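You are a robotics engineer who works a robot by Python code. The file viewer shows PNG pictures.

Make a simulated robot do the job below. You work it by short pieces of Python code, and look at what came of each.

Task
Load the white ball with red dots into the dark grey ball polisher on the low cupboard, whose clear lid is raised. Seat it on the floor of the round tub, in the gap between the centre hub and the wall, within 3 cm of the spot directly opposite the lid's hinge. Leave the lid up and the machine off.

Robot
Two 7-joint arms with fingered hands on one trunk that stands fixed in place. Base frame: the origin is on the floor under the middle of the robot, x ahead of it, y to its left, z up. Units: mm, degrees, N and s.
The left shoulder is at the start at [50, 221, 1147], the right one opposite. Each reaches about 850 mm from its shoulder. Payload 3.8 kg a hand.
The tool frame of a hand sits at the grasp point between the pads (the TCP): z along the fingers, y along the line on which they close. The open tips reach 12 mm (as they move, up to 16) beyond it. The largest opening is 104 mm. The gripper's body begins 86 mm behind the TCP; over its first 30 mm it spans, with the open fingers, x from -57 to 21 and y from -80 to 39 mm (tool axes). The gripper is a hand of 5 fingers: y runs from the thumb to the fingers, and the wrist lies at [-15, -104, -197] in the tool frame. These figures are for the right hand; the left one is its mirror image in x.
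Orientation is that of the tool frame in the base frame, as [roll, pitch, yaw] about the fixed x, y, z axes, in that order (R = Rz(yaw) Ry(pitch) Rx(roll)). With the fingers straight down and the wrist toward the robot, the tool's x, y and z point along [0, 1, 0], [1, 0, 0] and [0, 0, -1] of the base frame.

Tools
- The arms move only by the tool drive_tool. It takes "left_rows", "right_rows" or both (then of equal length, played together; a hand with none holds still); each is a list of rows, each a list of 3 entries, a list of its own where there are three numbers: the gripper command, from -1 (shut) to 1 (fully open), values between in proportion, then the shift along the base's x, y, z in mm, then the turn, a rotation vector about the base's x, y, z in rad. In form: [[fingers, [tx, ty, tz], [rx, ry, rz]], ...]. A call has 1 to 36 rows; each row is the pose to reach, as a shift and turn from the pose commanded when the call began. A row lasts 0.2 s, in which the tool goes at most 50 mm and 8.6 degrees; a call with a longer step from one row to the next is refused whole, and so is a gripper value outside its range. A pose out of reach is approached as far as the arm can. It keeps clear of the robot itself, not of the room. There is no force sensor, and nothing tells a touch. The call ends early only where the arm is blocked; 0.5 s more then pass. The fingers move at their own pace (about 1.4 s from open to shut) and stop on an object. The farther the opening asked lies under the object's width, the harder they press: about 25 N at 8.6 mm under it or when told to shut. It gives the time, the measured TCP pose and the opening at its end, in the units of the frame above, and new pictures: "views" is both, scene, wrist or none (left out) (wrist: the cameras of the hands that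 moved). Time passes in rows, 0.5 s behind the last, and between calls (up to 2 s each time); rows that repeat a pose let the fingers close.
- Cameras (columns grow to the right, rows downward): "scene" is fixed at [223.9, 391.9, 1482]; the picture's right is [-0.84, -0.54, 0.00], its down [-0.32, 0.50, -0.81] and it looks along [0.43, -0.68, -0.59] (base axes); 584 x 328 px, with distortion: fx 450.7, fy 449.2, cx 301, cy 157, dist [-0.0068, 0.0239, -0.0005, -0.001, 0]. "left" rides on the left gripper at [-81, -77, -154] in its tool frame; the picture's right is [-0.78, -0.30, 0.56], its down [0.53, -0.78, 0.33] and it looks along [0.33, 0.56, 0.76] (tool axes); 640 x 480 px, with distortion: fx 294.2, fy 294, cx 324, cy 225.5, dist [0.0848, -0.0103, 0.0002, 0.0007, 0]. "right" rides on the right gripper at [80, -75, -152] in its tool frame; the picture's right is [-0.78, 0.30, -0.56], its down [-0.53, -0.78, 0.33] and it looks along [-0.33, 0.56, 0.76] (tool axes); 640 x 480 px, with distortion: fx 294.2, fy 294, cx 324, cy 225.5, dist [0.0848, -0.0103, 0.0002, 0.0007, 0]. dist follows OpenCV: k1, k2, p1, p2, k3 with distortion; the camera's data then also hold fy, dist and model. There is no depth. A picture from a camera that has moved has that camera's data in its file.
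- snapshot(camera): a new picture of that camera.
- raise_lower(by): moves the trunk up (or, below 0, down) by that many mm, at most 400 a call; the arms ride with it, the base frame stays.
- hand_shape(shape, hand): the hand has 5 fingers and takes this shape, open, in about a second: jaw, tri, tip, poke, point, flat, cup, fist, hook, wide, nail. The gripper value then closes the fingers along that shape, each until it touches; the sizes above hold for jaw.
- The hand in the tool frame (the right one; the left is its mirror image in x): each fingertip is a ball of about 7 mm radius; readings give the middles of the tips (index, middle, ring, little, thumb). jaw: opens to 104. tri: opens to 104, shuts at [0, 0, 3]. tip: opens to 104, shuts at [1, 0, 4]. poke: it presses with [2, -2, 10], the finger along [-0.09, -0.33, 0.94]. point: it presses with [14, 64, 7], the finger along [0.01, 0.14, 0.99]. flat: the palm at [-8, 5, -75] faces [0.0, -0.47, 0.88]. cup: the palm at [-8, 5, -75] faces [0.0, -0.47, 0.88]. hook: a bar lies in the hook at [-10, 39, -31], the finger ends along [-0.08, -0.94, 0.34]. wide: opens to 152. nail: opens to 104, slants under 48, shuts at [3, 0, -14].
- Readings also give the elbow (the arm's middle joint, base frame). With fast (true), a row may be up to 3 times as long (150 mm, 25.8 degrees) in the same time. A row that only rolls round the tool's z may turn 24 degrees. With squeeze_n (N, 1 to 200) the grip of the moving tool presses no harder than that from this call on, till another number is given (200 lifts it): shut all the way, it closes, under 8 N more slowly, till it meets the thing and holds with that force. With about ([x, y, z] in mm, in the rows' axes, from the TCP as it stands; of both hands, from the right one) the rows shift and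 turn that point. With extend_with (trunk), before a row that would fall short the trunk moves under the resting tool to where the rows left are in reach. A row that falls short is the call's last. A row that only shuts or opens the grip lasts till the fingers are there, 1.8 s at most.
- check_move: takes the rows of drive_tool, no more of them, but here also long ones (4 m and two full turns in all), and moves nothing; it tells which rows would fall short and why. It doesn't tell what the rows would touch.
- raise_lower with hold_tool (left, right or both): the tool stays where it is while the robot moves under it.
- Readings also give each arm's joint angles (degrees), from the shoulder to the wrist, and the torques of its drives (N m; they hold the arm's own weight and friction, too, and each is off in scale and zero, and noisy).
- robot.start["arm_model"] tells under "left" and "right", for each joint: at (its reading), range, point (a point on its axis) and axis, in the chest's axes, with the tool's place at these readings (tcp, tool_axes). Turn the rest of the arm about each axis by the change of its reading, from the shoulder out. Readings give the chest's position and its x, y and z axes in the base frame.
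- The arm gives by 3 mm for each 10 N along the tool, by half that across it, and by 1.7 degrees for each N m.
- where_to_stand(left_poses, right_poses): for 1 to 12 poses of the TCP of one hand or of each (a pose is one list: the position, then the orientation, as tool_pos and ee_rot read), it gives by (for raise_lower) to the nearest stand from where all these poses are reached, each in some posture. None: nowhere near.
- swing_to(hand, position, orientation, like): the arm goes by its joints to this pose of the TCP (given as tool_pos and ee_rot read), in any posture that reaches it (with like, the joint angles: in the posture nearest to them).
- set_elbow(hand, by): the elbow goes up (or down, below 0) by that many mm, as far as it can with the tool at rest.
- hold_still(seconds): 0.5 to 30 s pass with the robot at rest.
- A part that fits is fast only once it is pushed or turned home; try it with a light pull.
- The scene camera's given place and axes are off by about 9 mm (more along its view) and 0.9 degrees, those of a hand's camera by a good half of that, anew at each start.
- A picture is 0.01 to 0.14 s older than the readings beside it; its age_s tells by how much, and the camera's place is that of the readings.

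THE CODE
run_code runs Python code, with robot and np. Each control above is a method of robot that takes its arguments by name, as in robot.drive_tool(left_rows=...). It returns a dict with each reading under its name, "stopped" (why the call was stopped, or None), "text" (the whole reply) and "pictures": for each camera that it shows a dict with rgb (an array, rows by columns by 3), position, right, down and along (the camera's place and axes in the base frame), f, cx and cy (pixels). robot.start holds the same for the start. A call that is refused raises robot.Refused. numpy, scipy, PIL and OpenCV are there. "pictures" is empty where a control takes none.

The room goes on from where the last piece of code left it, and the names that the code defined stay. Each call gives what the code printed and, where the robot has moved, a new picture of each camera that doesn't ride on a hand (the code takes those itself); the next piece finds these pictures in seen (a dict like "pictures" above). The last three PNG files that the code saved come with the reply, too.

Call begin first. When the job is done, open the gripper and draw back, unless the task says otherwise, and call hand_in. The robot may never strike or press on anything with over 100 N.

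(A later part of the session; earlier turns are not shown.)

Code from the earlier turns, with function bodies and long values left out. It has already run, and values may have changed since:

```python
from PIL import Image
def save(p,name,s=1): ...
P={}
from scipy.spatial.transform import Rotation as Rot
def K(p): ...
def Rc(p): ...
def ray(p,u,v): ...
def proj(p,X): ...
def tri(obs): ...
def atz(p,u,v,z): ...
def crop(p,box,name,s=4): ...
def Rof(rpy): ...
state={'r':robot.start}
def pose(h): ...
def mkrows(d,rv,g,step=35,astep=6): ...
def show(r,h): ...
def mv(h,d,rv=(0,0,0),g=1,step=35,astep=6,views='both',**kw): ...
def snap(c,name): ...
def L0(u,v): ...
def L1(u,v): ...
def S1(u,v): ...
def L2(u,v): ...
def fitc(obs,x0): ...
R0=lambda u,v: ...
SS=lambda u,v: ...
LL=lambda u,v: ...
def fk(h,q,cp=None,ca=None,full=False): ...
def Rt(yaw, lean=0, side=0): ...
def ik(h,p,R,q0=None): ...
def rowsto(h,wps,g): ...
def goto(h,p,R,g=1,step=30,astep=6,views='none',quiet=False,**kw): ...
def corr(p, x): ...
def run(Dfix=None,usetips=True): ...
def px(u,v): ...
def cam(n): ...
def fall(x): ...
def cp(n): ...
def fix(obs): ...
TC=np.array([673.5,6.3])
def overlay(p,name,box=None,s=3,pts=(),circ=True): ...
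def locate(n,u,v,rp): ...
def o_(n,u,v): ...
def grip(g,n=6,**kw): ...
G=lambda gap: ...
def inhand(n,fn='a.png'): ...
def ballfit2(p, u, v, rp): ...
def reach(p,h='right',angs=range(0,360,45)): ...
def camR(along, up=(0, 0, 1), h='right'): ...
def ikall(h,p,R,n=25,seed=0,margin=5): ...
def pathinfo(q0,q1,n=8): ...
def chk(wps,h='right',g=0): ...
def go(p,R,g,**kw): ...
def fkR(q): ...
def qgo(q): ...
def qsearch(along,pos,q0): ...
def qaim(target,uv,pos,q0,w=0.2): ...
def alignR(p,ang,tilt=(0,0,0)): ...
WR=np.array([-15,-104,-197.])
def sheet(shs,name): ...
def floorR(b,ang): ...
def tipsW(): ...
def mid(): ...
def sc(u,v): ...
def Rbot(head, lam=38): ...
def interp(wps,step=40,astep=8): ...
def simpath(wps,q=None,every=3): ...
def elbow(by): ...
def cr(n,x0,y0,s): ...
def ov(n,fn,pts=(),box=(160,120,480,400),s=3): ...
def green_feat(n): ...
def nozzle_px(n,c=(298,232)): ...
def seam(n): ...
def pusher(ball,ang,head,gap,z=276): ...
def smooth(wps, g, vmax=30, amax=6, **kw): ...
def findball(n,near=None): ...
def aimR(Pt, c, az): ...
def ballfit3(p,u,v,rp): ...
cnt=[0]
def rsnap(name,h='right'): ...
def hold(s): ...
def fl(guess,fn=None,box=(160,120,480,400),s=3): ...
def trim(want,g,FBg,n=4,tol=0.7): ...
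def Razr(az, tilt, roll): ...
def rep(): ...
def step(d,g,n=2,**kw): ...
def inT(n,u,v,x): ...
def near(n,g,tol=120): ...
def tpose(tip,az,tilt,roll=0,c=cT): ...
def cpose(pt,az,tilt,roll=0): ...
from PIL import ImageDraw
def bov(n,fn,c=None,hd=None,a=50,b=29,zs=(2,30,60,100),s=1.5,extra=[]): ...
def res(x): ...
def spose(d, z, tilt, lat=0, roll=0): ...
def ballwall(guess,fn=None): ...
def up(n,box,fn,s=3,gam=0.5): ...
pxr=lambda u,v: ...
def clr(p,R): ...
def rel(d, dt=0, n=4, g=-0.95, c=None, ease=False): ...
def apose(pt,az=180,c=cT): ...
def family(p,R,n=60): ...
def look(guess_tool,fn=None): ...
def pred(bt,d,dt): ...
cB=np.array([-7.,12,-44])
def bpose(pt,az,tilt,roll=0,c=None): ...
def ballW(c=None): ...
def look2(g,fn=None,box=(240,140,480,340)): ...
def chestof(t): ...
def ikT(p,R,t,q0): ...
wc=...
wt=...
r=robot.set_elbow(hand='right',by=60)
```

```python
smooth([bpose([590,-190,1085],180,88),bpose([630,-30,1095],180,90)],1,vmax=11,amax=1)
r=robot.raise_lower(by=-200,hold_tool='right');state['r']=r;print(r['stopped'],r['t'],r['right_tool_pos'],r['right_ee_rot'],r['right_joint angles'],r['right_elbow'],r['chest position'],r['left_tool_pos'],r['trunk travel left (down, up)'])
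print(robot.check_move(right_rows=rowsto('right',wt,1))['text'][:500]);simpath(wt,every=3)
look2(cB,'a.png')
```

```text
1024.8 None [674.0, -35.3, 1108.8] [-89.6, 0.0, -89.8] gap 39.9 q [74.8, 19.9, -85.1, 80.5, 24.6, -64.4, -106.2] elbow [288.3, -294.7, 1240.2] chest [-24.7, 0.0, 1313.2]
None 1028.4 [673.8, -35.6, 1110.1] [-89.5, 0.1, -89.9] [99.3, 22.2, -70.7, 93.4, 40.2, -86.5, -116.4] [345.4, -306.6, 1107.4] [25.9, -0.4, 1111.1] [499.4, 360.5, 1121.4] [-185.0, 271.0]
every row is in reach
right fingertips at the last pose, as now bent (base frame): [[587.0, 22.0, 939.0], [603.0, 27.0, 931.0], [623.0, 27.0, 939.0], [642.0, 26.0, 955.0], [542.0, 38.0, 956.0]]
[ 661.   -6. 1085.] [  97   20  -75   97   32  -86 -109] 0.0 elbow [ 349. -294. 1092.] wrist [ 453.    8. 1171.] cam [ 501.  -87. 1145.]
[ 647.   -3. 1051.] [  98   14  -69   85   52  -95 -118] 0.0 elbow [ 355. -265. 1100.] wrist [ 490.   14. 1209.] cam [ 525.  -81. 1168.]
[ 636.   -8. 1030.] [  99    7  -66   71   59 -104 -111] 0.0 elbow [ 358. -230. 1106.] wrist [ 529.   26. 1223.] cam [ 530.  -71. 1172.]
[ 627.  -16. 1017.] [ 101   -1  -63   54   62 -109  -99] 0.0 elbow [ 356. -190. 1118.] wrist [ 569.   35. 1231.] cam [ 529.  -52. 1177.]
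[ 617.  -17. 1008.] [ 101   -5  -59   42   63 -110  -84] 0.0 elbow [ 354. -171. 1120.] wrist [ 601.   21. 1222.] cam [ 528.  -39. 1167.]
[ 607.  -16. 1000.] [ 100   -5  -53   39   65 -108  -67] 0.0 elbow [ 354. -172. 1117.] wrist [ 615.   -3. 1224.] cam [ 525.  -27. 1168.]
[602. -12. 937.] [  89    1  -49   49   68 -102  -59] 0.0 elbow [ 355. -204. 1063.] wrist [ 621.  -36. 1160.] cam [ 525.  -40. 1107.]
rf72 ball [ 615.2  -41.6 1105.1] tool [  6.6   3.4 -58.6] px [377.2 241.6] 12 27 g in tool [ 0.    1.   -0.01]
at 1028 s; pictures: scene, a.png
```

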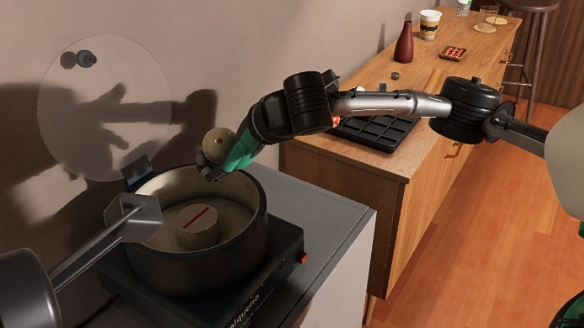

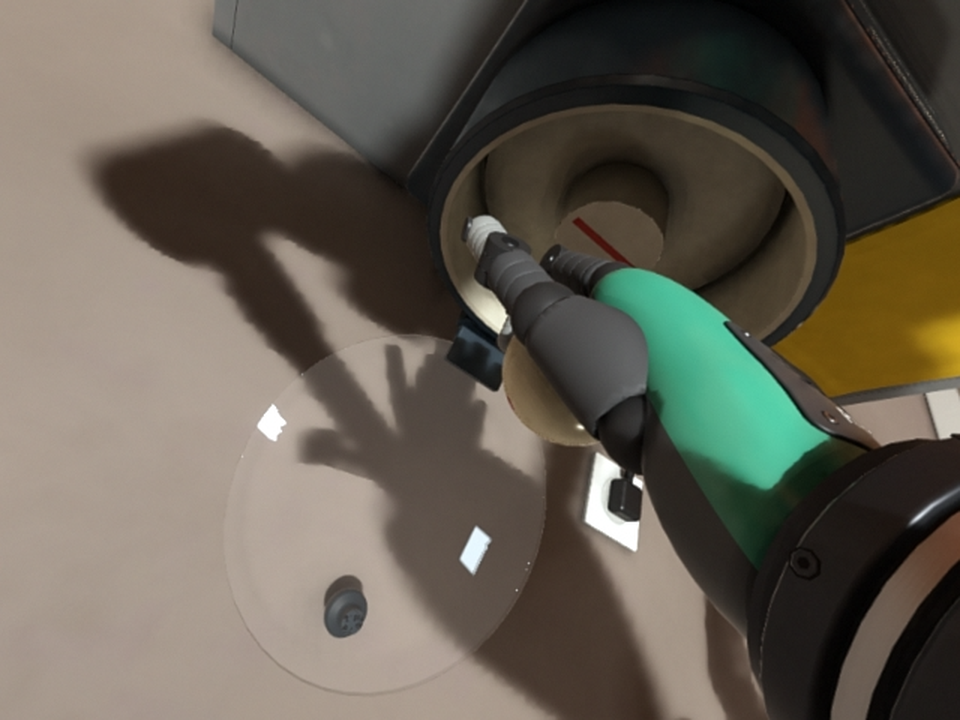

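```python
def Rl(az,tilt,lat):
    R=Rot.from_euler('z',az,degrees=True)*Rot.from_euler('x',-lat,degrees=True)*Rot.from_euler('y',tilt,degrees=True)*Rof([180,0,90]);return R
print(Rl(180,103,8).inv().apply([0,0,-1]))
def lpose(pt,az,tilt,lat=0,c=None):
    R=Rl(az,tilt,lat);return np.array(pt,float)-R.apply(cB if c is None else c),R
def tov(n,fn,s=1.5,extra=[]):
    p=cp(n) ;im=Image.fromarray(np.asarray(p['rgb']).astype(np.uint8));im=im.resize((int(im.width*s),int(im.height*s)),Image.LANCZOS);d=ImageDraw.Draw(im)
    t=np.linspace(0,2*np.pi,80)
    for rr,z,col in ((103.5,983,(0,255,255)),(35.5,953,(0,255,0)),(103.5,910,(0,0,255))):
        X=np.c_[TC[0]+rr*np.cos(t),TC[1]+rr*np.sin(t),np.full(80,z)];uv=(proj(p,X)+0.5)*s;d.line([tuple(x) for x in uv],fill=col,width=1)
    for X in extra:
        uv=(proj(p,np.array(X))[0]+0.5)*s;d.ellipse([uv[0]-3,uv[1]-3,uv[0]+3,uv[1]+3],outline=(255,0,255))
    im.save(fn)
assert Rl(180,103,8).inv().apply([0,0,-1])[0]>0
smooth([lpose([648,6,1055],180,103,7)],1,vmax=5,amax=1.2);hold(0.5);look2(cB);tov(f'rf{cnt[0]}','a.png')
```

```text
[ 0.1391731   0.96488756 -0.22276185]
1031.8 None [689.6, -4.4, 1072.6] [-77.4, 6.7, -89.9] gap 39.9 q [92.6, 20.1, -76.0, 94.0, 21.6, -76.4, -102.2] elbow [345.3, -293.3, 1073.7] chest [26.1, -0.4, 1111.1]
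rf73 ball [ 639.9    0.2 1055. ] tool [ -4.4   8.9 -53.2] px [386.1 246.5] 14 31 g in tool [ 0.12  0.97 -0.22]
at 1032 s; pictures: scene, a.png
```

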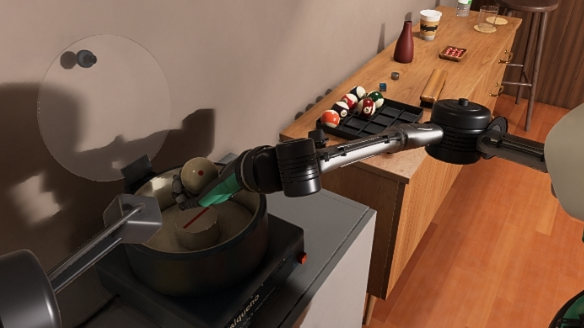

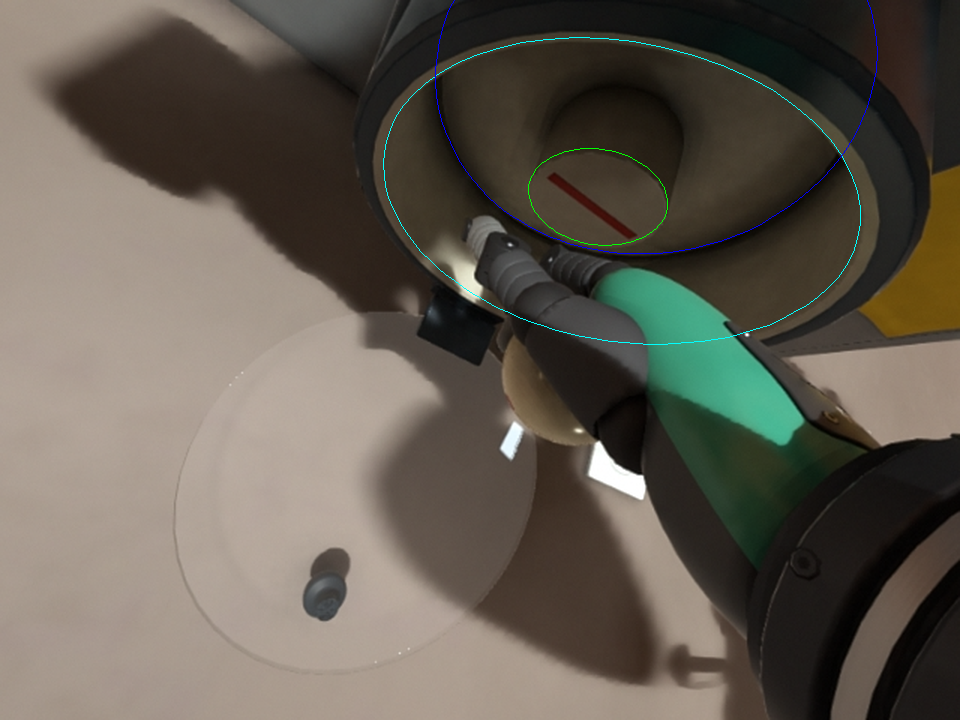

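```python
r=robot.hand_shape(shape='jaw',hand='right');state['r']=r;hold(1.5);rep()
look2([-3,28,-32],'a.png');s=robot.snapshot(camera='scene')['pictures']['scene'];Image.fromarray(np.asarray(s['rgb']).astype(np.uint8)).crop((110,100,330,260)).resize((880,640),Image.LANCZOS).save('b.png')
```

```text
tcp [689.5, -4.4, 1072.6] tipz [1021.5 1016.5 1017.5 1019.3 1129.6] tips [[7, 53, 4], [-11, 60, 5], [-27, 60, -1], [-43, 56, -19], [-1, -58, 2]] T [16.96, 0.31, 9.29, 1.33, -1.41, 0.41, 0.02] q4 94.0
rf74 ball [ 656.2  -11.2 1039.5] tool [  8.7  26.  -40.3] px [361.1 218.9] 8 11 g in tool [ 0.12  0.97 -0.21]
at 1036 s; pictures: scene, a.png, b.png
```

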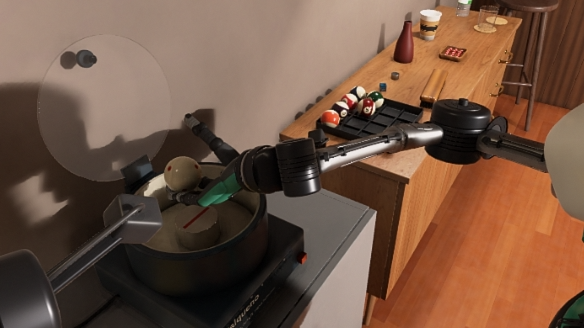

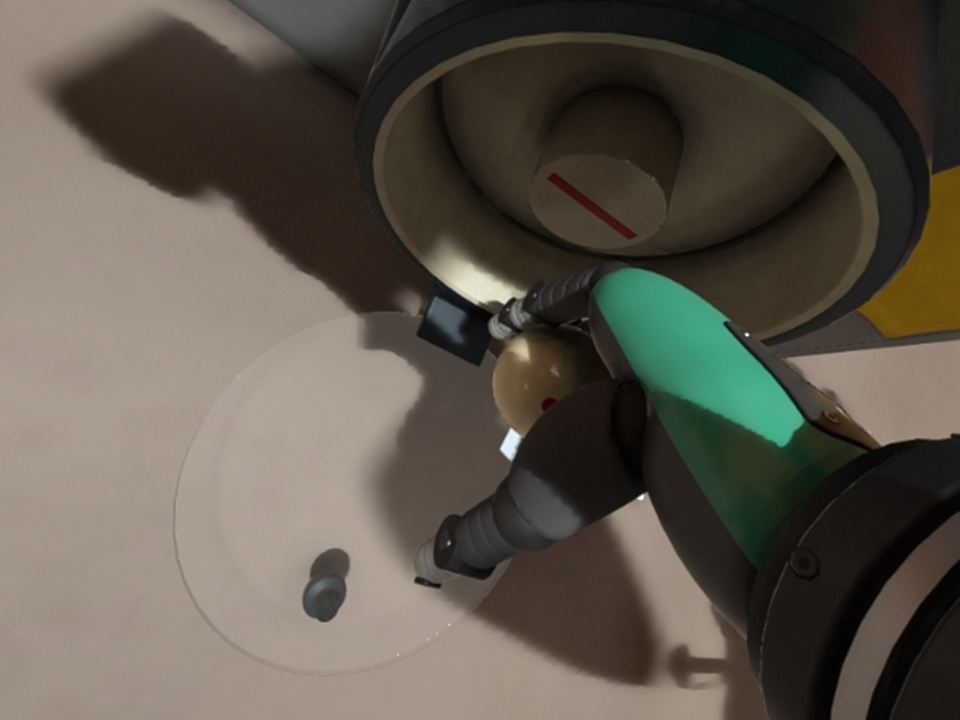

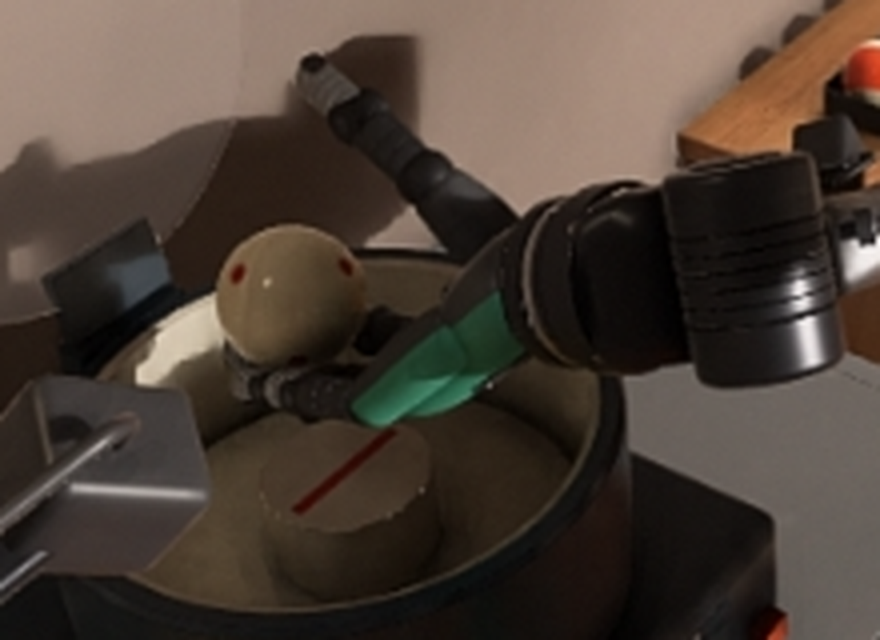

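```python
snap('scene','sj1')
up(f'rf{cnt[0]}',(300,190,420,310),'a.png',7,0.7)
```

```text
at 1038 s; pictures: a.png
```

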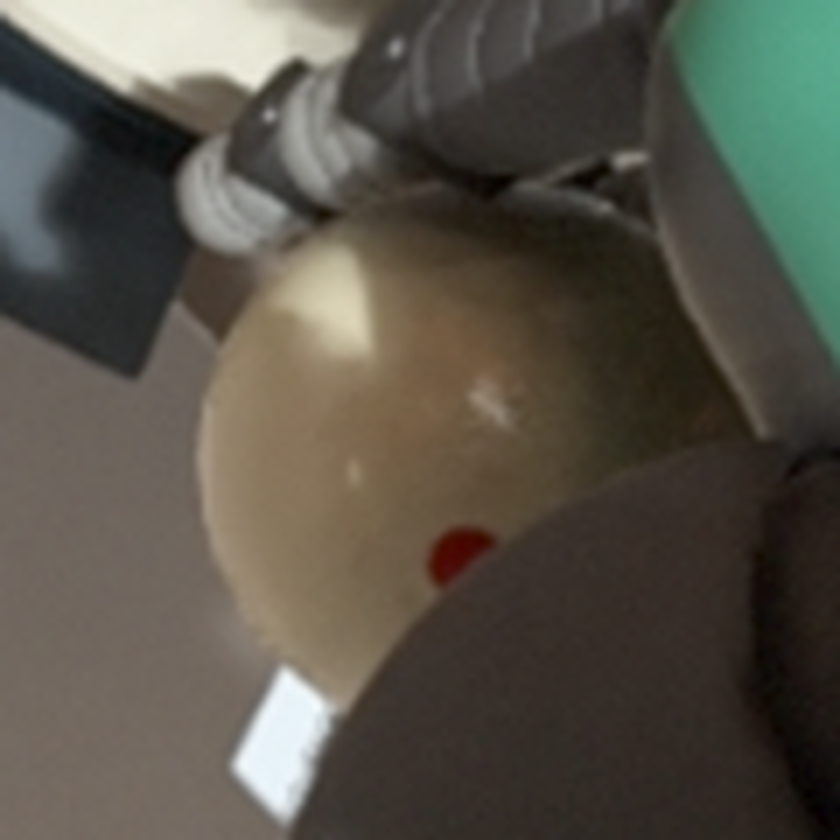

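```python
def fitpts(n,pts):
    p=cp(n);D=np.array([ray(p,*q)[1] for q in pts]);m=np.linalg.lstsq(D,np.ones(len(D)),rcond=None)[0];c=1/np.linalg.norm(m);d=m*c;a=np.arccos(c)
    return p['position']+d*28.6/np.sin(a),d
zp=lambda L,x0,y0,s:[((u+0.5)/s-0.5+x0,(v+0.5)/s-0.5+y0) for u,v in L]
n='rf74';X,d=fitpts(n,zp([(197,460),(217,350),(280,255),(440,183),(530,188),(620,216),(215,555),(285,665),(335,710)],300,190,7))
tp,tR=P[n]['tool'];print(X,tR.inv().apply(X-tp))
uv=proj(cp(n),X)[0];Y=tri([(cp(n),*uv),(cp('sj1'),182.4,173.9)]);print(Y,tR.inv().apply(Y[0]-tp))
```

```text
[ 680.29448345   17.26395916 1050.08037001] [-20.77575017  24.20838946 -15.24921525]
(array([ 676.13359946,   15.25230767, 1050.38129371]), [1.2, 1.2]) [-18.81037897  22.78695251 -19.19472985]
at 1038 s; pictures: none, as the robot has not moved
```

```python
p=cp('rf74');tp,tR=P['rf74']['tool']
for t in ([7,53,4],[7,59,3],[-11,60,5],[-27,60,-1]): print(t,((proj(p,tp+tR.apply(t))[0]+0.5-[300,190])*7).round())
r=grip(1,3);rep()
look2([-19,23,-18]);up(f'rf{cnt[0]}',(300,190,420,310),'a.png',7,0.7)
```

```text
[7, 53, 4] [236. 167.]
[7, 59, 3] [256. 124.]
[-11, 60, 5] [364. 209.]
[-27, 60, -1] [497. 265.]
None [689.5, -4.4, 1072.6] 95.9 [[5.3, 49.4, 5.3], [-10.7, 60.2, 4.7], [-27.1, 59.9, -0.8], [-43.3, 57.5, -19.4], [-0.8, -58.1, 2.4]]
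tcp [689.5, -4.4, 1072.6] tipz [1025.2 1016.5 1017.5 1017.6 1129.6] tips [[5, 49, 5], [-11, 60, 5], [-27, 60, -1], [-43, 58, -19], [-1, -58, 2]] T [17.02, 0.19, 9.38, 1.2, -1.39, 0.45, 0.04] q4 94.0
rf75 ball [ 664.2    2.7 1064. ] tool [ -7.9   5.6 -27.6] px [359.9 264.7] 12 18 g in tool [ 0.12  0.97 -0.21]
at 1041 s; pictures: scene, a.png
```

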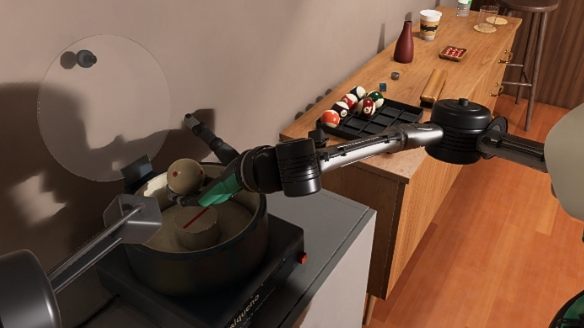

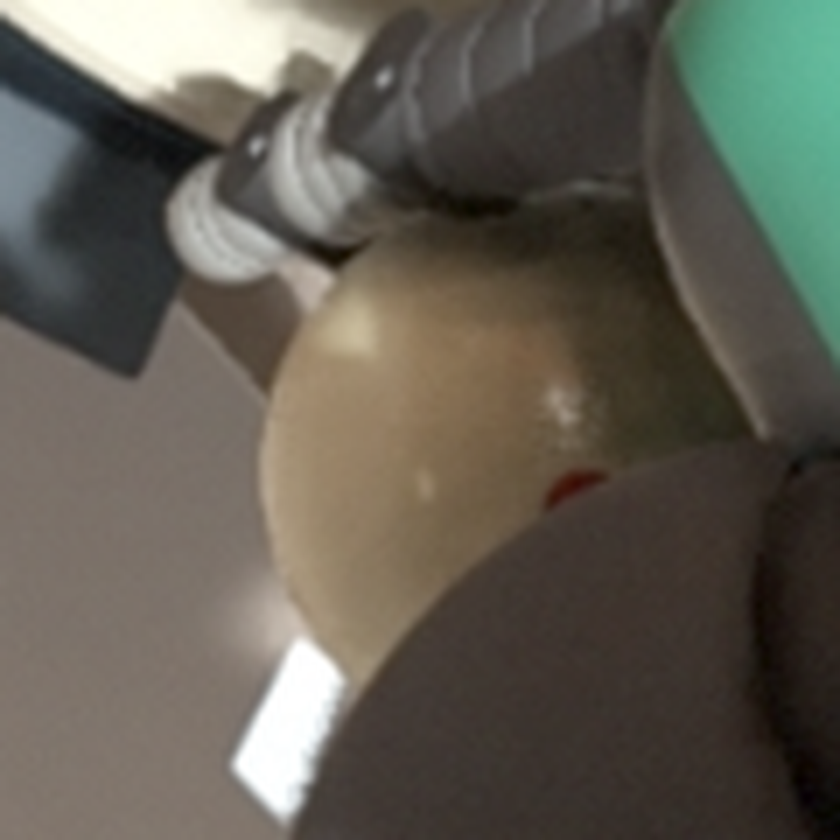

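```python
def sceneball(n,guess):
    p=cp(n);uv=proj(p,np.array(guess))[0];im=np.asarray(p['rgb']).astype(np.uint8)
    x0,y0=int(uv[0])-40,int(uv[1])-40;return x0,y0,Image.fromarray(im).crop((x0,y0,x0+80,y0+80)).resize((640,640),Image.LANCZOS)
hold(2);rep();cnt[0]+=1;n=f'rf{cnt[0]}';rsnap(n);snap('scene','sj2');up(n,(300,190,420,310),'a.png',7,0.7)
x0,y0,im=sceneball('sj2',ballW([-19,20,-25]));im.save('b.png');print(n,x0,y0)
```

```text
tcp [689.5, -4.4, 1072.6] tipz [1023.  1016.5 1017.3 1017.6 1129.6] tips [[5, 52, 5], [-11, 60, 5], [-28, 60, 0], [-43, 58, -19], [-1, -58, 2]] T [16.91, 0.17, 9.58, 1.06, -1.39, 0.43, 0.02] q4 94.0
rf76 144 135
at 1045 s; pictures: scene, a.png, b.png
```

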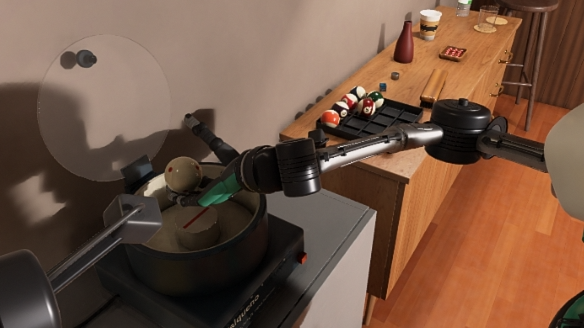

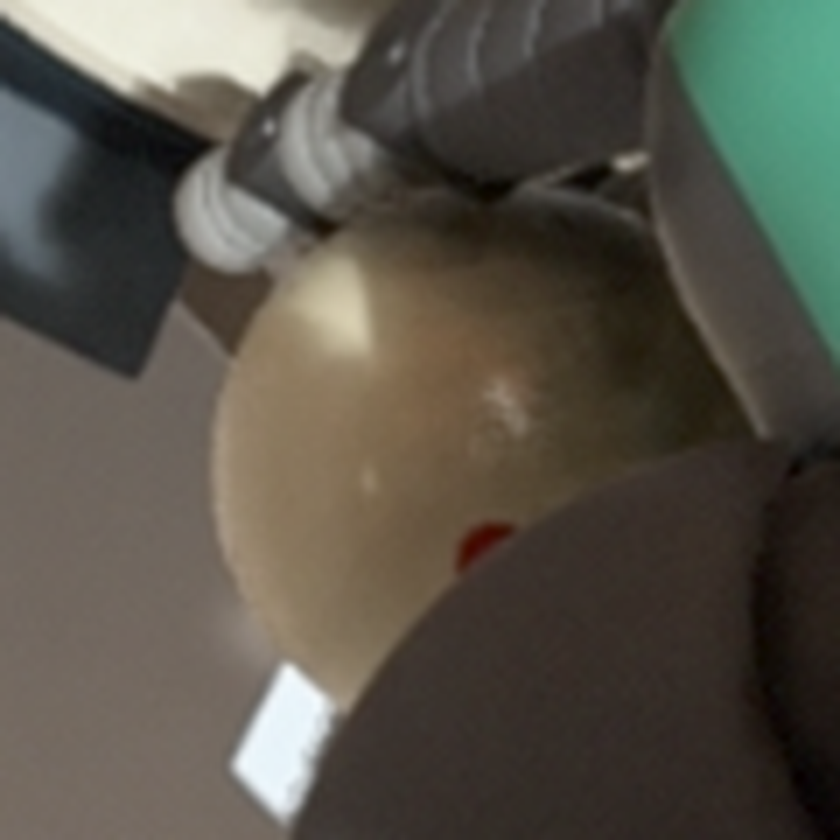

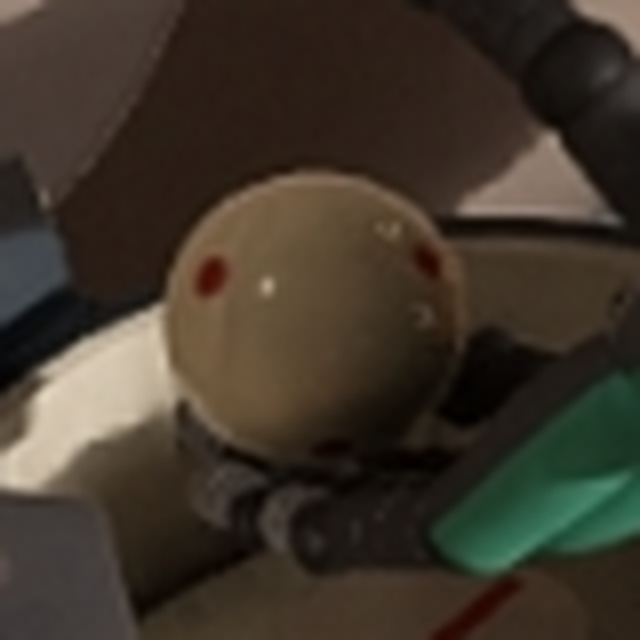

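```python
def meas(guess,fn='a.png',fn2=None):
    # ball centre from the scene picture and the hand picture
    cnt[0]+=1;n=f'rf{cnt[0]}';rsnap(n);snap('scene','s'+n);tp,tR=P[n]['tool']
    overlay(cp(n),fn,(270,170,430,330),5,[(tp+tR.apply(guess),28.6)],circ=True) if False else up(n,(290,190,420,320),fn,7,0.7)
    if fn2:
        x0,y0,im=sceneball('s'+n,tp+tR.apply(guess));im.save(fn2);print('scene crop at',x0,y0)
    print(n,'g',tR.inv().apply([0,0,-1]).round(2),np.round(state['r']['right_fingertips']).astype(int).tolist(),state['r']['right_finger_gap'])
    return n
cJ=np.array([-19,23,-19.]);bw=ballW(cJ)
smooth([lpose(bw,180,103,12.5,cJ)],1,vmax=2,amax=0.6);hold(1.5);n=meas(cJ,'a.png','b.png')
```

```text
1050.1 None [688.0, -7.5, 1071.2] [-76.7, 12.5, -89.9] gap 95.4 q [90.6, 21.4, -74.4, 95.5, 20.2, -73.9, -98.0] elbow [342.8, -299.1, 1062.7] chest [26.1, -0.4, 1111.1]
scene crop at 141 133
rf77 g [ 0.22  0.95 -0.22] [[6, 52, 5], [-11, 60, 5], [-28, 60, 0], [-43, 58, -19], [-1, -58, 2]] 95.8
at 1052 s; pictures: scene, a.png, b.png
```

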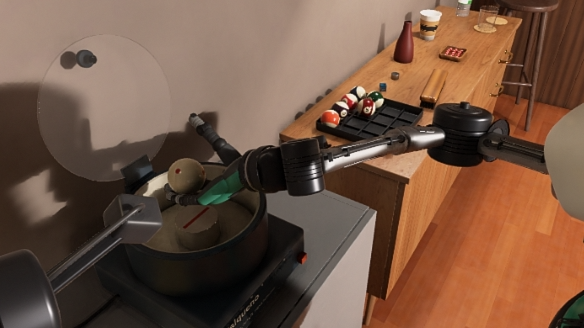

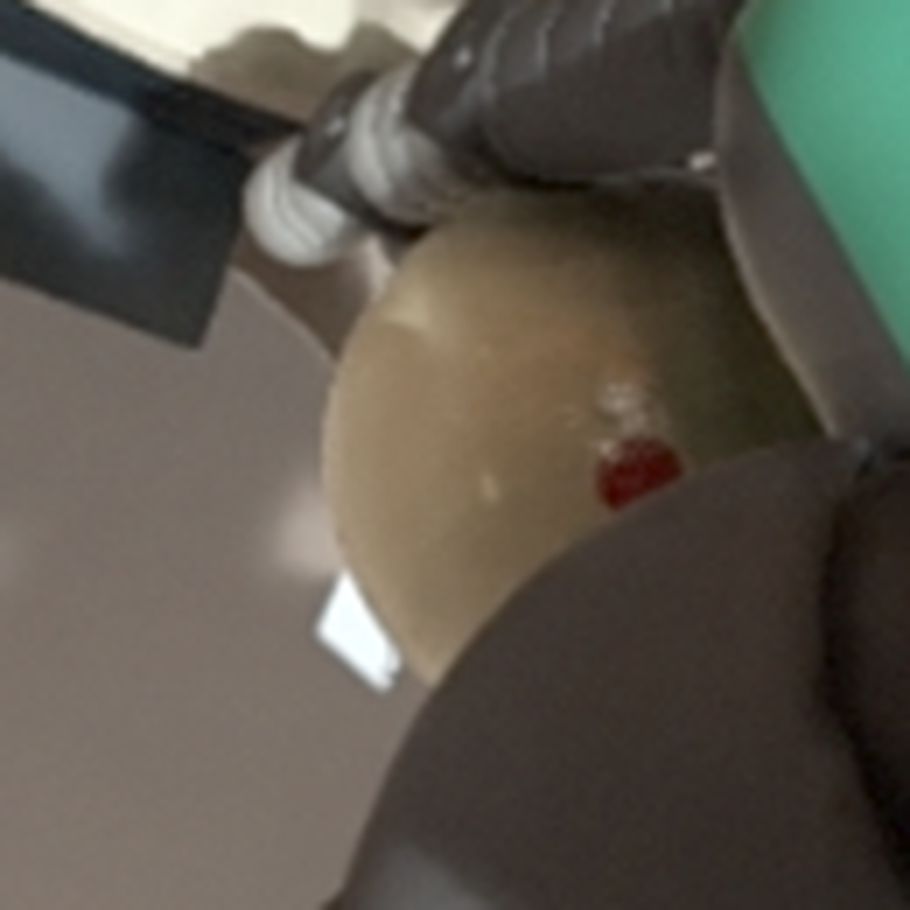

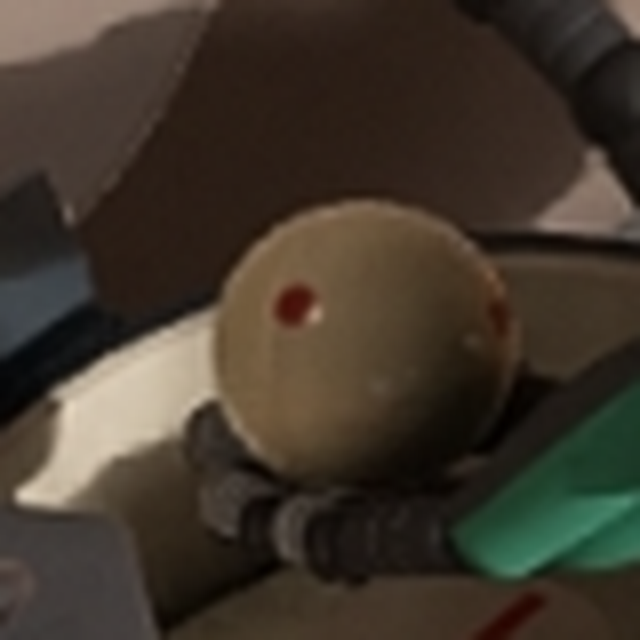

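```python
def both(n,hpts,sc,x0,y0):
    X,d=fitpts(n,zp(hpts,290,190,7));tp,tR=P[n]['tool'];uv=proj(cp(n),X)[0]
    Y=tri([(cp(n),*uv),(cp('s'+n),*zp([sc],x0,y0,8)[0])]);print('size',tR.inv().apply(X-tp).round(1),'tri',tR.inv().apply(Y[0]-tp).round(1),Y[1],Y[0].round(1));return tR.inv().apply(Y[0]-tp)
both('rf77',[(322,460),(337,365),(400,265),(470,205),(600,178),(700,185),(345,560),(400,655),(432,685)],(367,347),141,133)
```

```text
size [-23.7  24.4 -21.3] tri [-19.1  20.1 -27.9] [0.7, 0.7] [ 665.7   16.9 1051.2]
at 1052 s; pictures: none, as the robot has not moved
```

```python
def ramp(g0,g1,stepmm=4,**kw):
    k=int(np.ceil(abs(g1-g0)/stepmm));rows=[[float(G(x)),[0,0,0],[0,0,0]] for x in np.linspace(g0,g1,k+1)[1:]]
    r=robot.drive_tool(right_rows=rows,views='none',**kw);state['r']=r;print(r['stopped'],r['t'],r['right_finger_gap']);return r
ramp(100,64,4,squeeze_n=4);hold(1);n=meas([-19,12,-32],'a.png','b.png')
```

```text
None 1060.2 63.4
scene crop at 149 132
rf78 g [ 0.22  0.95 -0.22] [[6, 39, 4], [-12, 39, 3], [-27, 41, 0], [-42, 41, -11], [0, -40, 3]] 63.4
at 1061 s; pictures: scene, a.png, b.png
```

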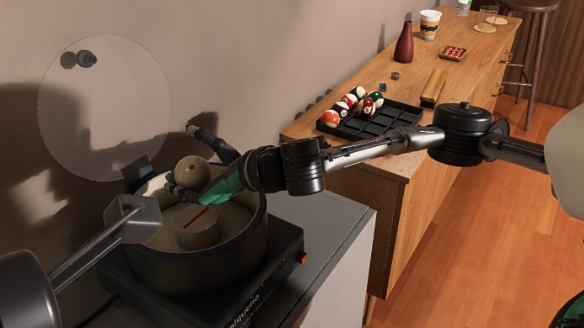

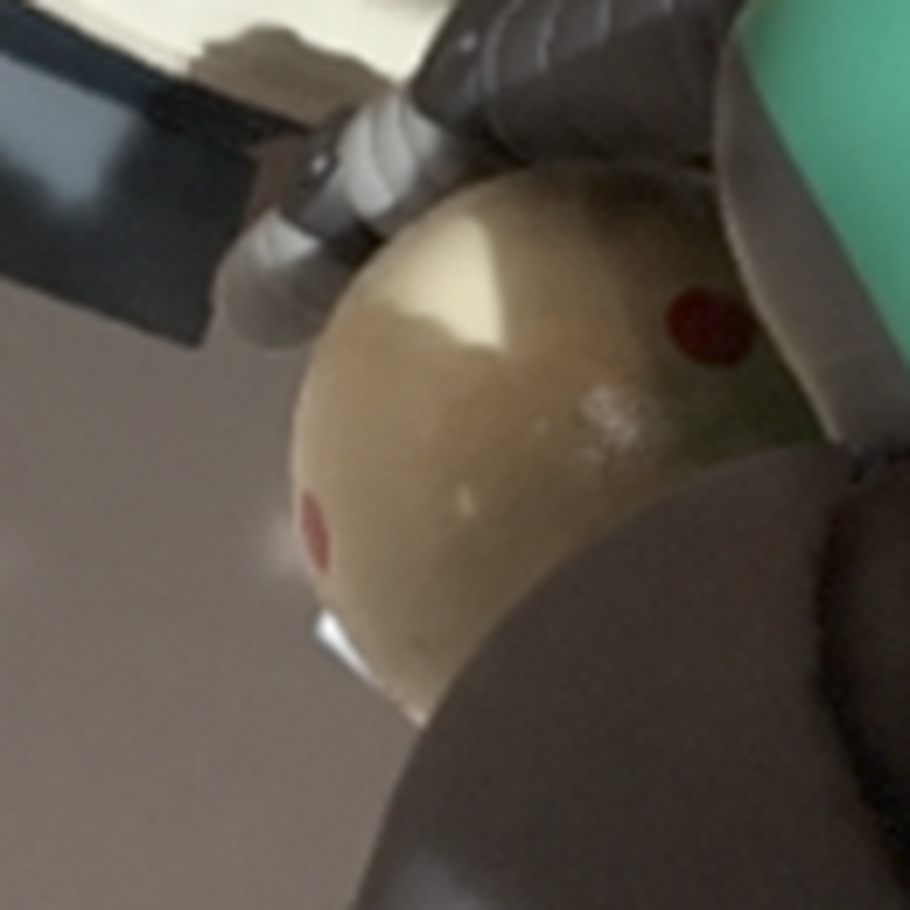

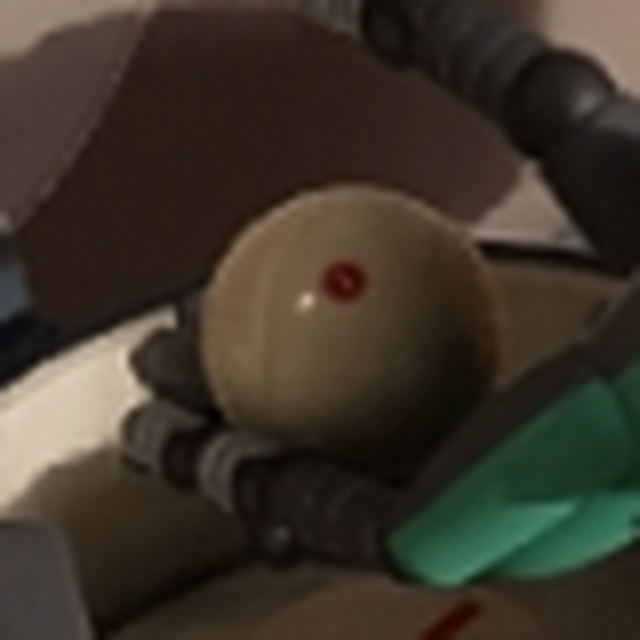

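```python
cJ=both('rf78',[(290,460),(310,360),(380,243),(480,178),(570,160),(700,175),(310,590),(380,688),(420,720)],(351,329),149,132)
```

```text
size [-15.   15.4 -31. ] tri [-13.2  13.6 -33.4] [0.0, 0.0] [ 659.    10.  1054.9]
at 1061 s; pictures: none, as the robot has not moved
```

```python
ramp(64,40,4);hold(1);n=meas([-12,8,-38],'a.png','b.png')
```

```text
None 1063.8 39.3
scene crop at 155 131
rf79 g [ 0.22  0.95 -0.23] [[7, 27, 5], [-11, 26, 4], [-28, 28, 1], [-42, 29, -11], [0, -28, 3]] 40.1
at 1065 s; pictures: scene, a.png, b.png
```

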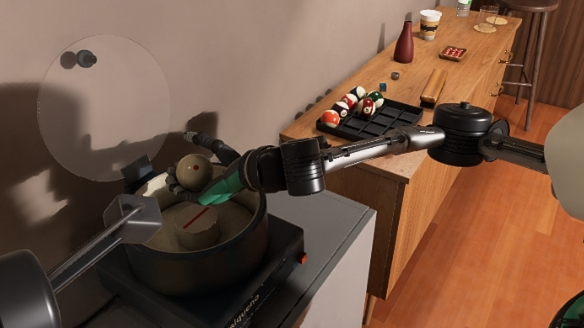

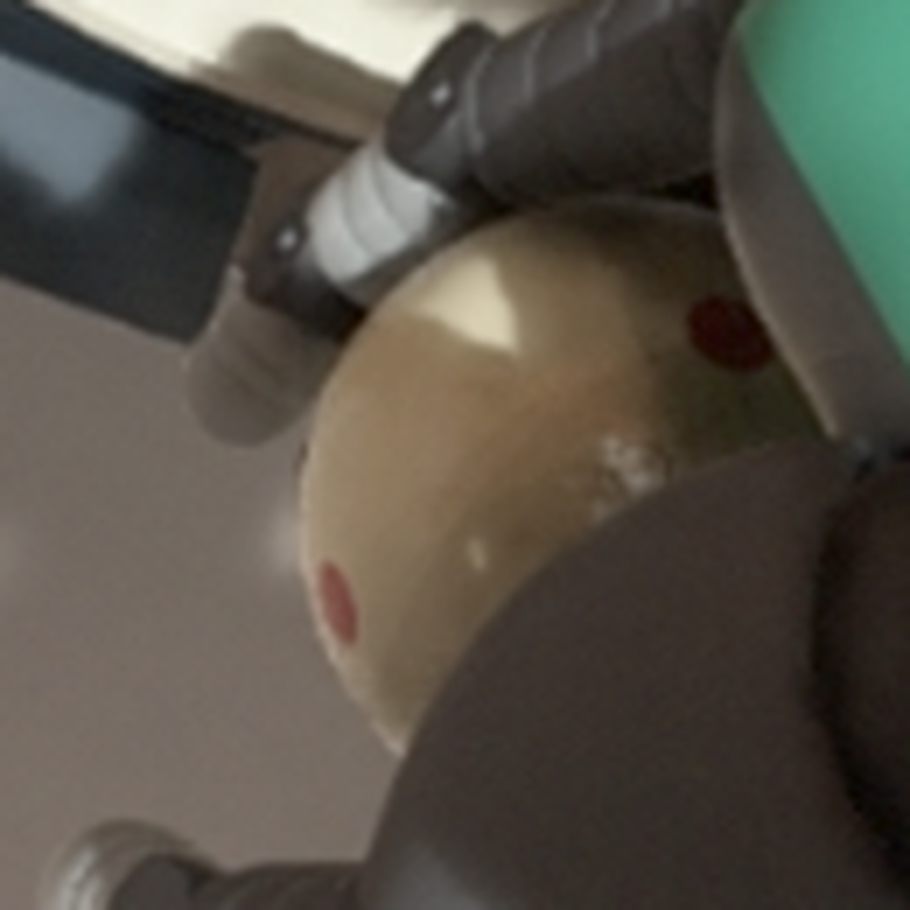

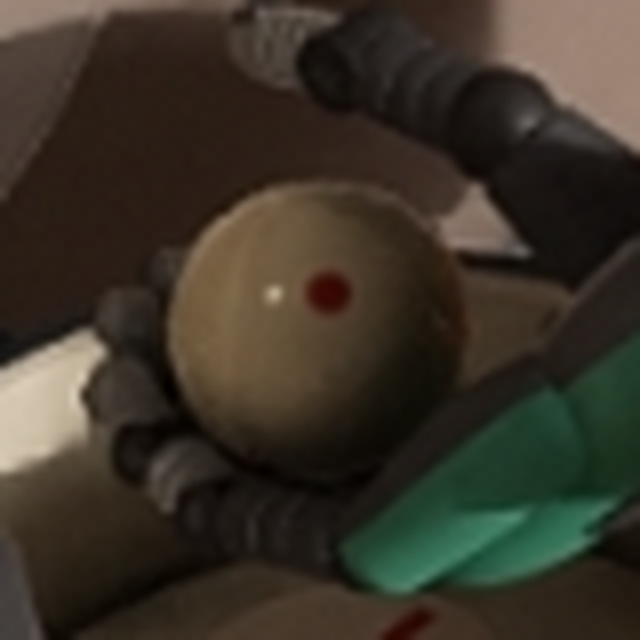

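```python
cJ=both('rf79',[(302,500),(320,395),(385,290),(490,220),(590,200),(700,212),(312,610),(355,700),(398,750)],(317,330),155,131)
g40=float(G(40))
smooth([lpose([648,8,1050],180,62,13,cJ)],g40,vmax=4,amax=1.5);hold(1);n=meas([-10,2,-28],'a.png','b.png')
```

```text
size [-16.1  10.  -33.6] tri [-14.2   8.6 -36.5] [0.6, 0.6] [ 654.7   10.1 1059.2]
1071.7 None [684.0, -2.9, 1037.0] [-117.9, 12.7, -90.4] gap 40.6 q [96.7, 12.1, -62.4, 69.8, 62.9, -88.5, -125.7] elbow [354.4, -256.8, 1095.7] chest [26.1, -0.4, 1111.1]
scene crop at 155 132
rf80 g [0.22 0.86 0.46] [[5, 25, 4], [-12, 27, 4], [-28, 27, 0], [-42, 29, -11], [0, -28, 3]] 41.4
at 1073 s; pictures: scene, a.png, b.png
```

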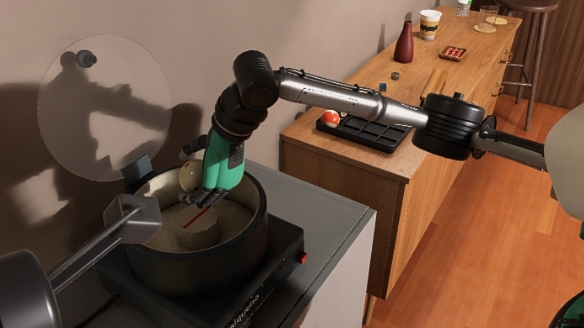

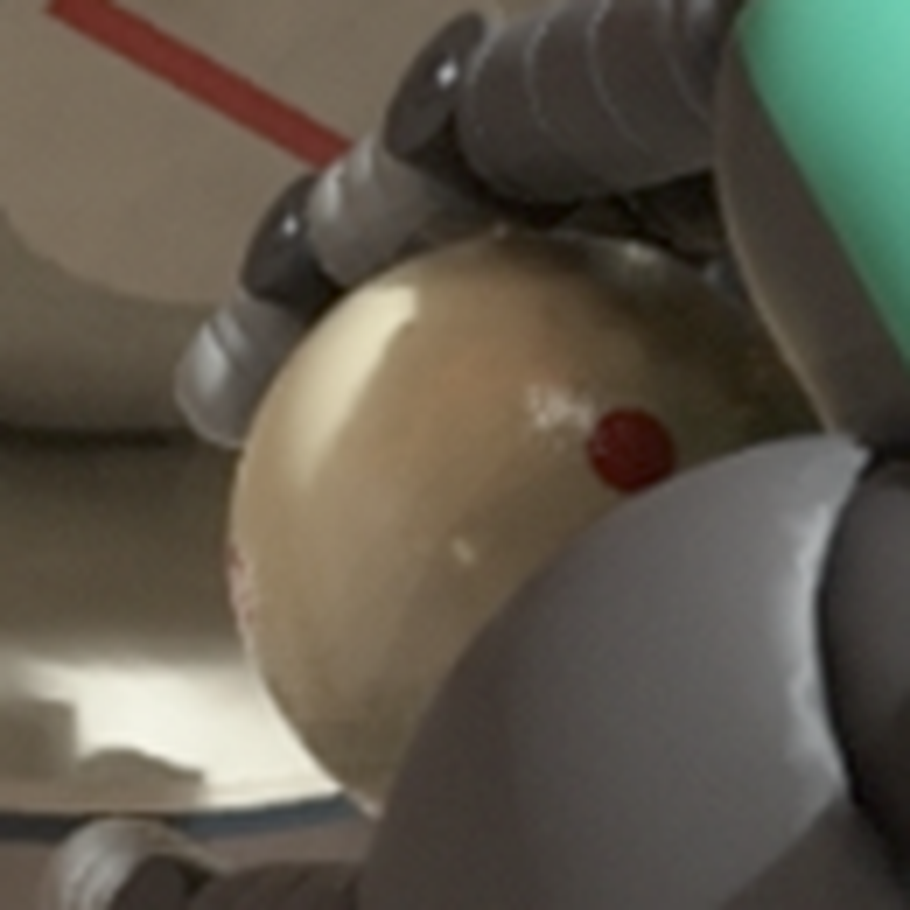

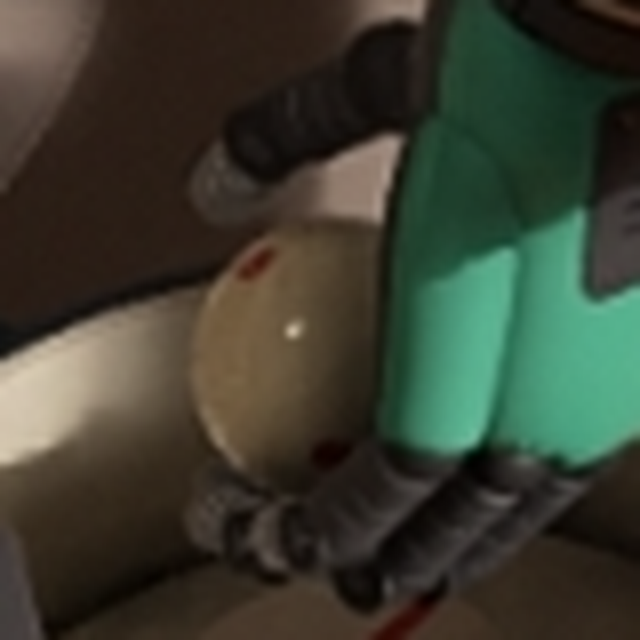

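```python
cJ=both('rf80',[(230,520),(255,415),(340,300),(440,248),(540,235),(650,250),(245,640),(300,760),(370,810)],(337,360),155,132)
# finger model: joints from tip positions
def fingerpts(gap):
    yt=gap/2+7;out=[]
    for x,dz,dy in ((6,0,0),(-11,0,2),(-27,-4,0),(-42,-14,-1)):
        ypip=47+(yt-27)*0.52+dy
        out+= [((x,yt,4+dz),7),((x,yt*0.6+ypip*0.45,-15+dz),8),((x,ypip+2,-39+dz*0.8),10),((x,(ypip+38)/2,-60+dz*0.6),10),((x,36,-80),10)]
    out+=[((0,-yt,3),7),((2,-yt-7,-18),9),((6,-yt*0.5-28,-45),12),((12,-yt*0.3-36,-72),17)]
    return np.array([o[0] for o in out],float),np.array([o[1] for o in out],float)
def tubclr(p,R,gap):
    pts,rad=fingerpts(gap);W=p+R.apply(pts);r=np.linalg.norm(W[:,:2]-TC[:2],axis=1);z=W[:,2]
    dw=np.where(z<983,103.5-r,np.hypot(np.clip(103.5-r,0,None),z-983))-rad
    dh=np.where(z<953,r-35.5,np.hypot(np.clip(r-35.5,0,None),z-953))-rad
    return dw.min(),int(dw.argmin()),dh.min(),int(dh.argmin()),(z-rad).min()-910
best=[]
for xb in (-3,-12):
  for zrel in (945,952,960,970):
    bb=None
    for az in range(50,135,5):
      for tilt in (10,20,30,40):
        for lat in (5,12):
          for rb in (65,69,74):
            p,R=lpose([TC[0]-rb,TC[1],zrel],az,tilt,lat,np.array([xb,0,3.]));c=tubclr(p,R,56);m=min(c[0],c[2],c[4])
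            if bb is None or m>bb[0]: bb=(round(m,1),az,tilt,lat,rb,np.round(c,1))
    print(xb,zrel,bb)
```

```text
size [-13.4   6.7 -27.8] tri [-11.9   6.8 -29.8] [1.3, 1.3] [ 656.3    6.5 1047.3]
-3 945 (np.float64(-0.1), 80, 10, 12, 65, array([ 0.5,  2. , -0.1, 15. , 19.2]))
-3 952 (np.float64(2.1), 80, 10, 5, 65, array([ 3.6,  2. ,  2.1, 15. , 27.2]))
-3 960 (np.float64(5.4), 80, 10, 5, 65, array([ 5.9,  2. ,  5.4, 10. , 35.2]))
-3 970 (np.float64(12.3), 80, 10, 5, 65, array([12.7,  2. , 12.3, 10. , 45.2]))
-12 945 (np.float64(-3.3), 75, 10, 5, 65, array([-1.6, 21. , -3.3, 15. , 19.4]))
-12 952 (np.float64(-1.6), 75, 10, 5, 65, array([-1.6, 21. ,  2. , 15. , 26.4]))
-12 960 (np.float64(2.3), 70, 20, 5, 65, array([ 2.3,  2. ,  2.9, 15. , 28.6]))
-12 970 (np.float64(5.5), 80, 10, 5, 65, array([ 5.5,  1. , 17.1, 10. , 44.4]))
at 1073 s; pictures: none, as the robot has not moved
```

```python
cK=np.array([-12,2,-24.]);cR=np.array([-12,0,3.])
for az in (70,75,80):
  for tilt in (10,15,20):
    for lat in (7,10):
      for rb in (64,66,68):
        p,R=lpose([TC[0]-rb,TC[1],965],az,tilt,lat,cR);c=tubclr(p,R,56)
        if min(c[0],c[2])>3.2: print(az,tilt,lat,rb,np.round(c,1))
wd=[lpose([625,4,1045],135,55,12,cK),lpose([612,6,1035],90,42,12,cK),lpose([609,6,1022],75,25,10,cK),lpose([TC[0]-65,TC[1],985],75,15,9,cR),lpose([TC[0]-65,TC[1],965],75,15,9,cR)]
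for x in wd: print(np.round(tubclr(*x,40),1),(x[0]+x[1].apply(WR)).round())
print(chk(wd,g=g40));simpath(wd,every=4)
```

```text
70 15 7 64 [ 4.2 21.   6.3 10.  35.9]
[23.8  2.  48.   0.  88.5] [ 543.   36. 1228.]
[22.7  2.  42.   5.  77.5] [ 573.   43. 1231.]
[21.2 20.  32.9  5.  66.5] [ 572.   -8. 1221.]
[10.9 20.  25.9 10.  57.3] [ 566.  -33. 1203.]
[ 1.3  2.   9.5 10.  37.3] [ 566.  -33. 1183.]
True
[ 628.  -16. 1028.] [  99    1  -63   62   55 -105  -75] 0.0 elbow [ 358. -200. 1108.] wrist [ 546.   42. 1227.] cam [ 493.  -22. 1156.]
[ 609.  -12. 1019.] [  99   -4  -59   52   54 -108  -51] 0.0 elbow [ 355. -176. 1109.] wrist [ 569.   45. 1226.] cam [ 490.   24. 1154.]
[598.  -3. 999.] [  92    2  -50   62   56 -104  -29] 0.0 elbow [ 357. -209. 1077.] wrist [ 570.   -4. 1224.] cam [ 491.   24. 1153.]
[597.  10. 966.] [ 83   7 -47  71  58 -96 -28] 0.0 elbow [ 350. -236. 1033.] wrist [ 565.  -34. 1179.] cam [ 487.    4. 1113.]
at 1073 s; pictures: scene
```

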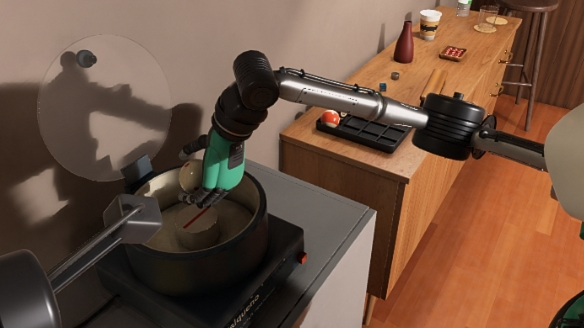

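```python
smooth([lpose([628,4,1045],140,57,12,cK)],g40,vmax=4,amax=1.6)
smooth([lpose([616,6,1036],95,47,12,cK),lpose([613,6,1030],72,40,11,cK)],g40,vmax=4,amax=2.2);hold(1);n=meas(cK,'a.png','b.png');tov(n,'c.png')
```

```text
1078.6 None [638.1, -17.4, 1032.5] [-123.0, 12.3, -129.8] gap 41.6 q [101.7, 5.6, -68.0, 67.3, 59.4, -101.0, -83.8] elbow [357.2, -222.7, 1117.3] chest [25.8, 0.1, 1110.2]
1085.7 None [599.4, -7.1, 1010.6] [-140.2, 10.5, 161.9] gap 40.9 q [111.1, -4.5, -83.4, 41.2, 81.6, -99.2, -27.1] elbow [343.7, -171.2, 1164.4] chest [24.8, -0.7, 1115.1]
scene crop at 179 154
rf81 g [0.18 0.63 0.76] [[6, 27, 4], [-12, 27, 4], [-27, 28, 0], [-42, 29, -11], [0, -28, 3]] 40.9
at 1087 s; pictures: scene, a.png, b.png, c.png
```

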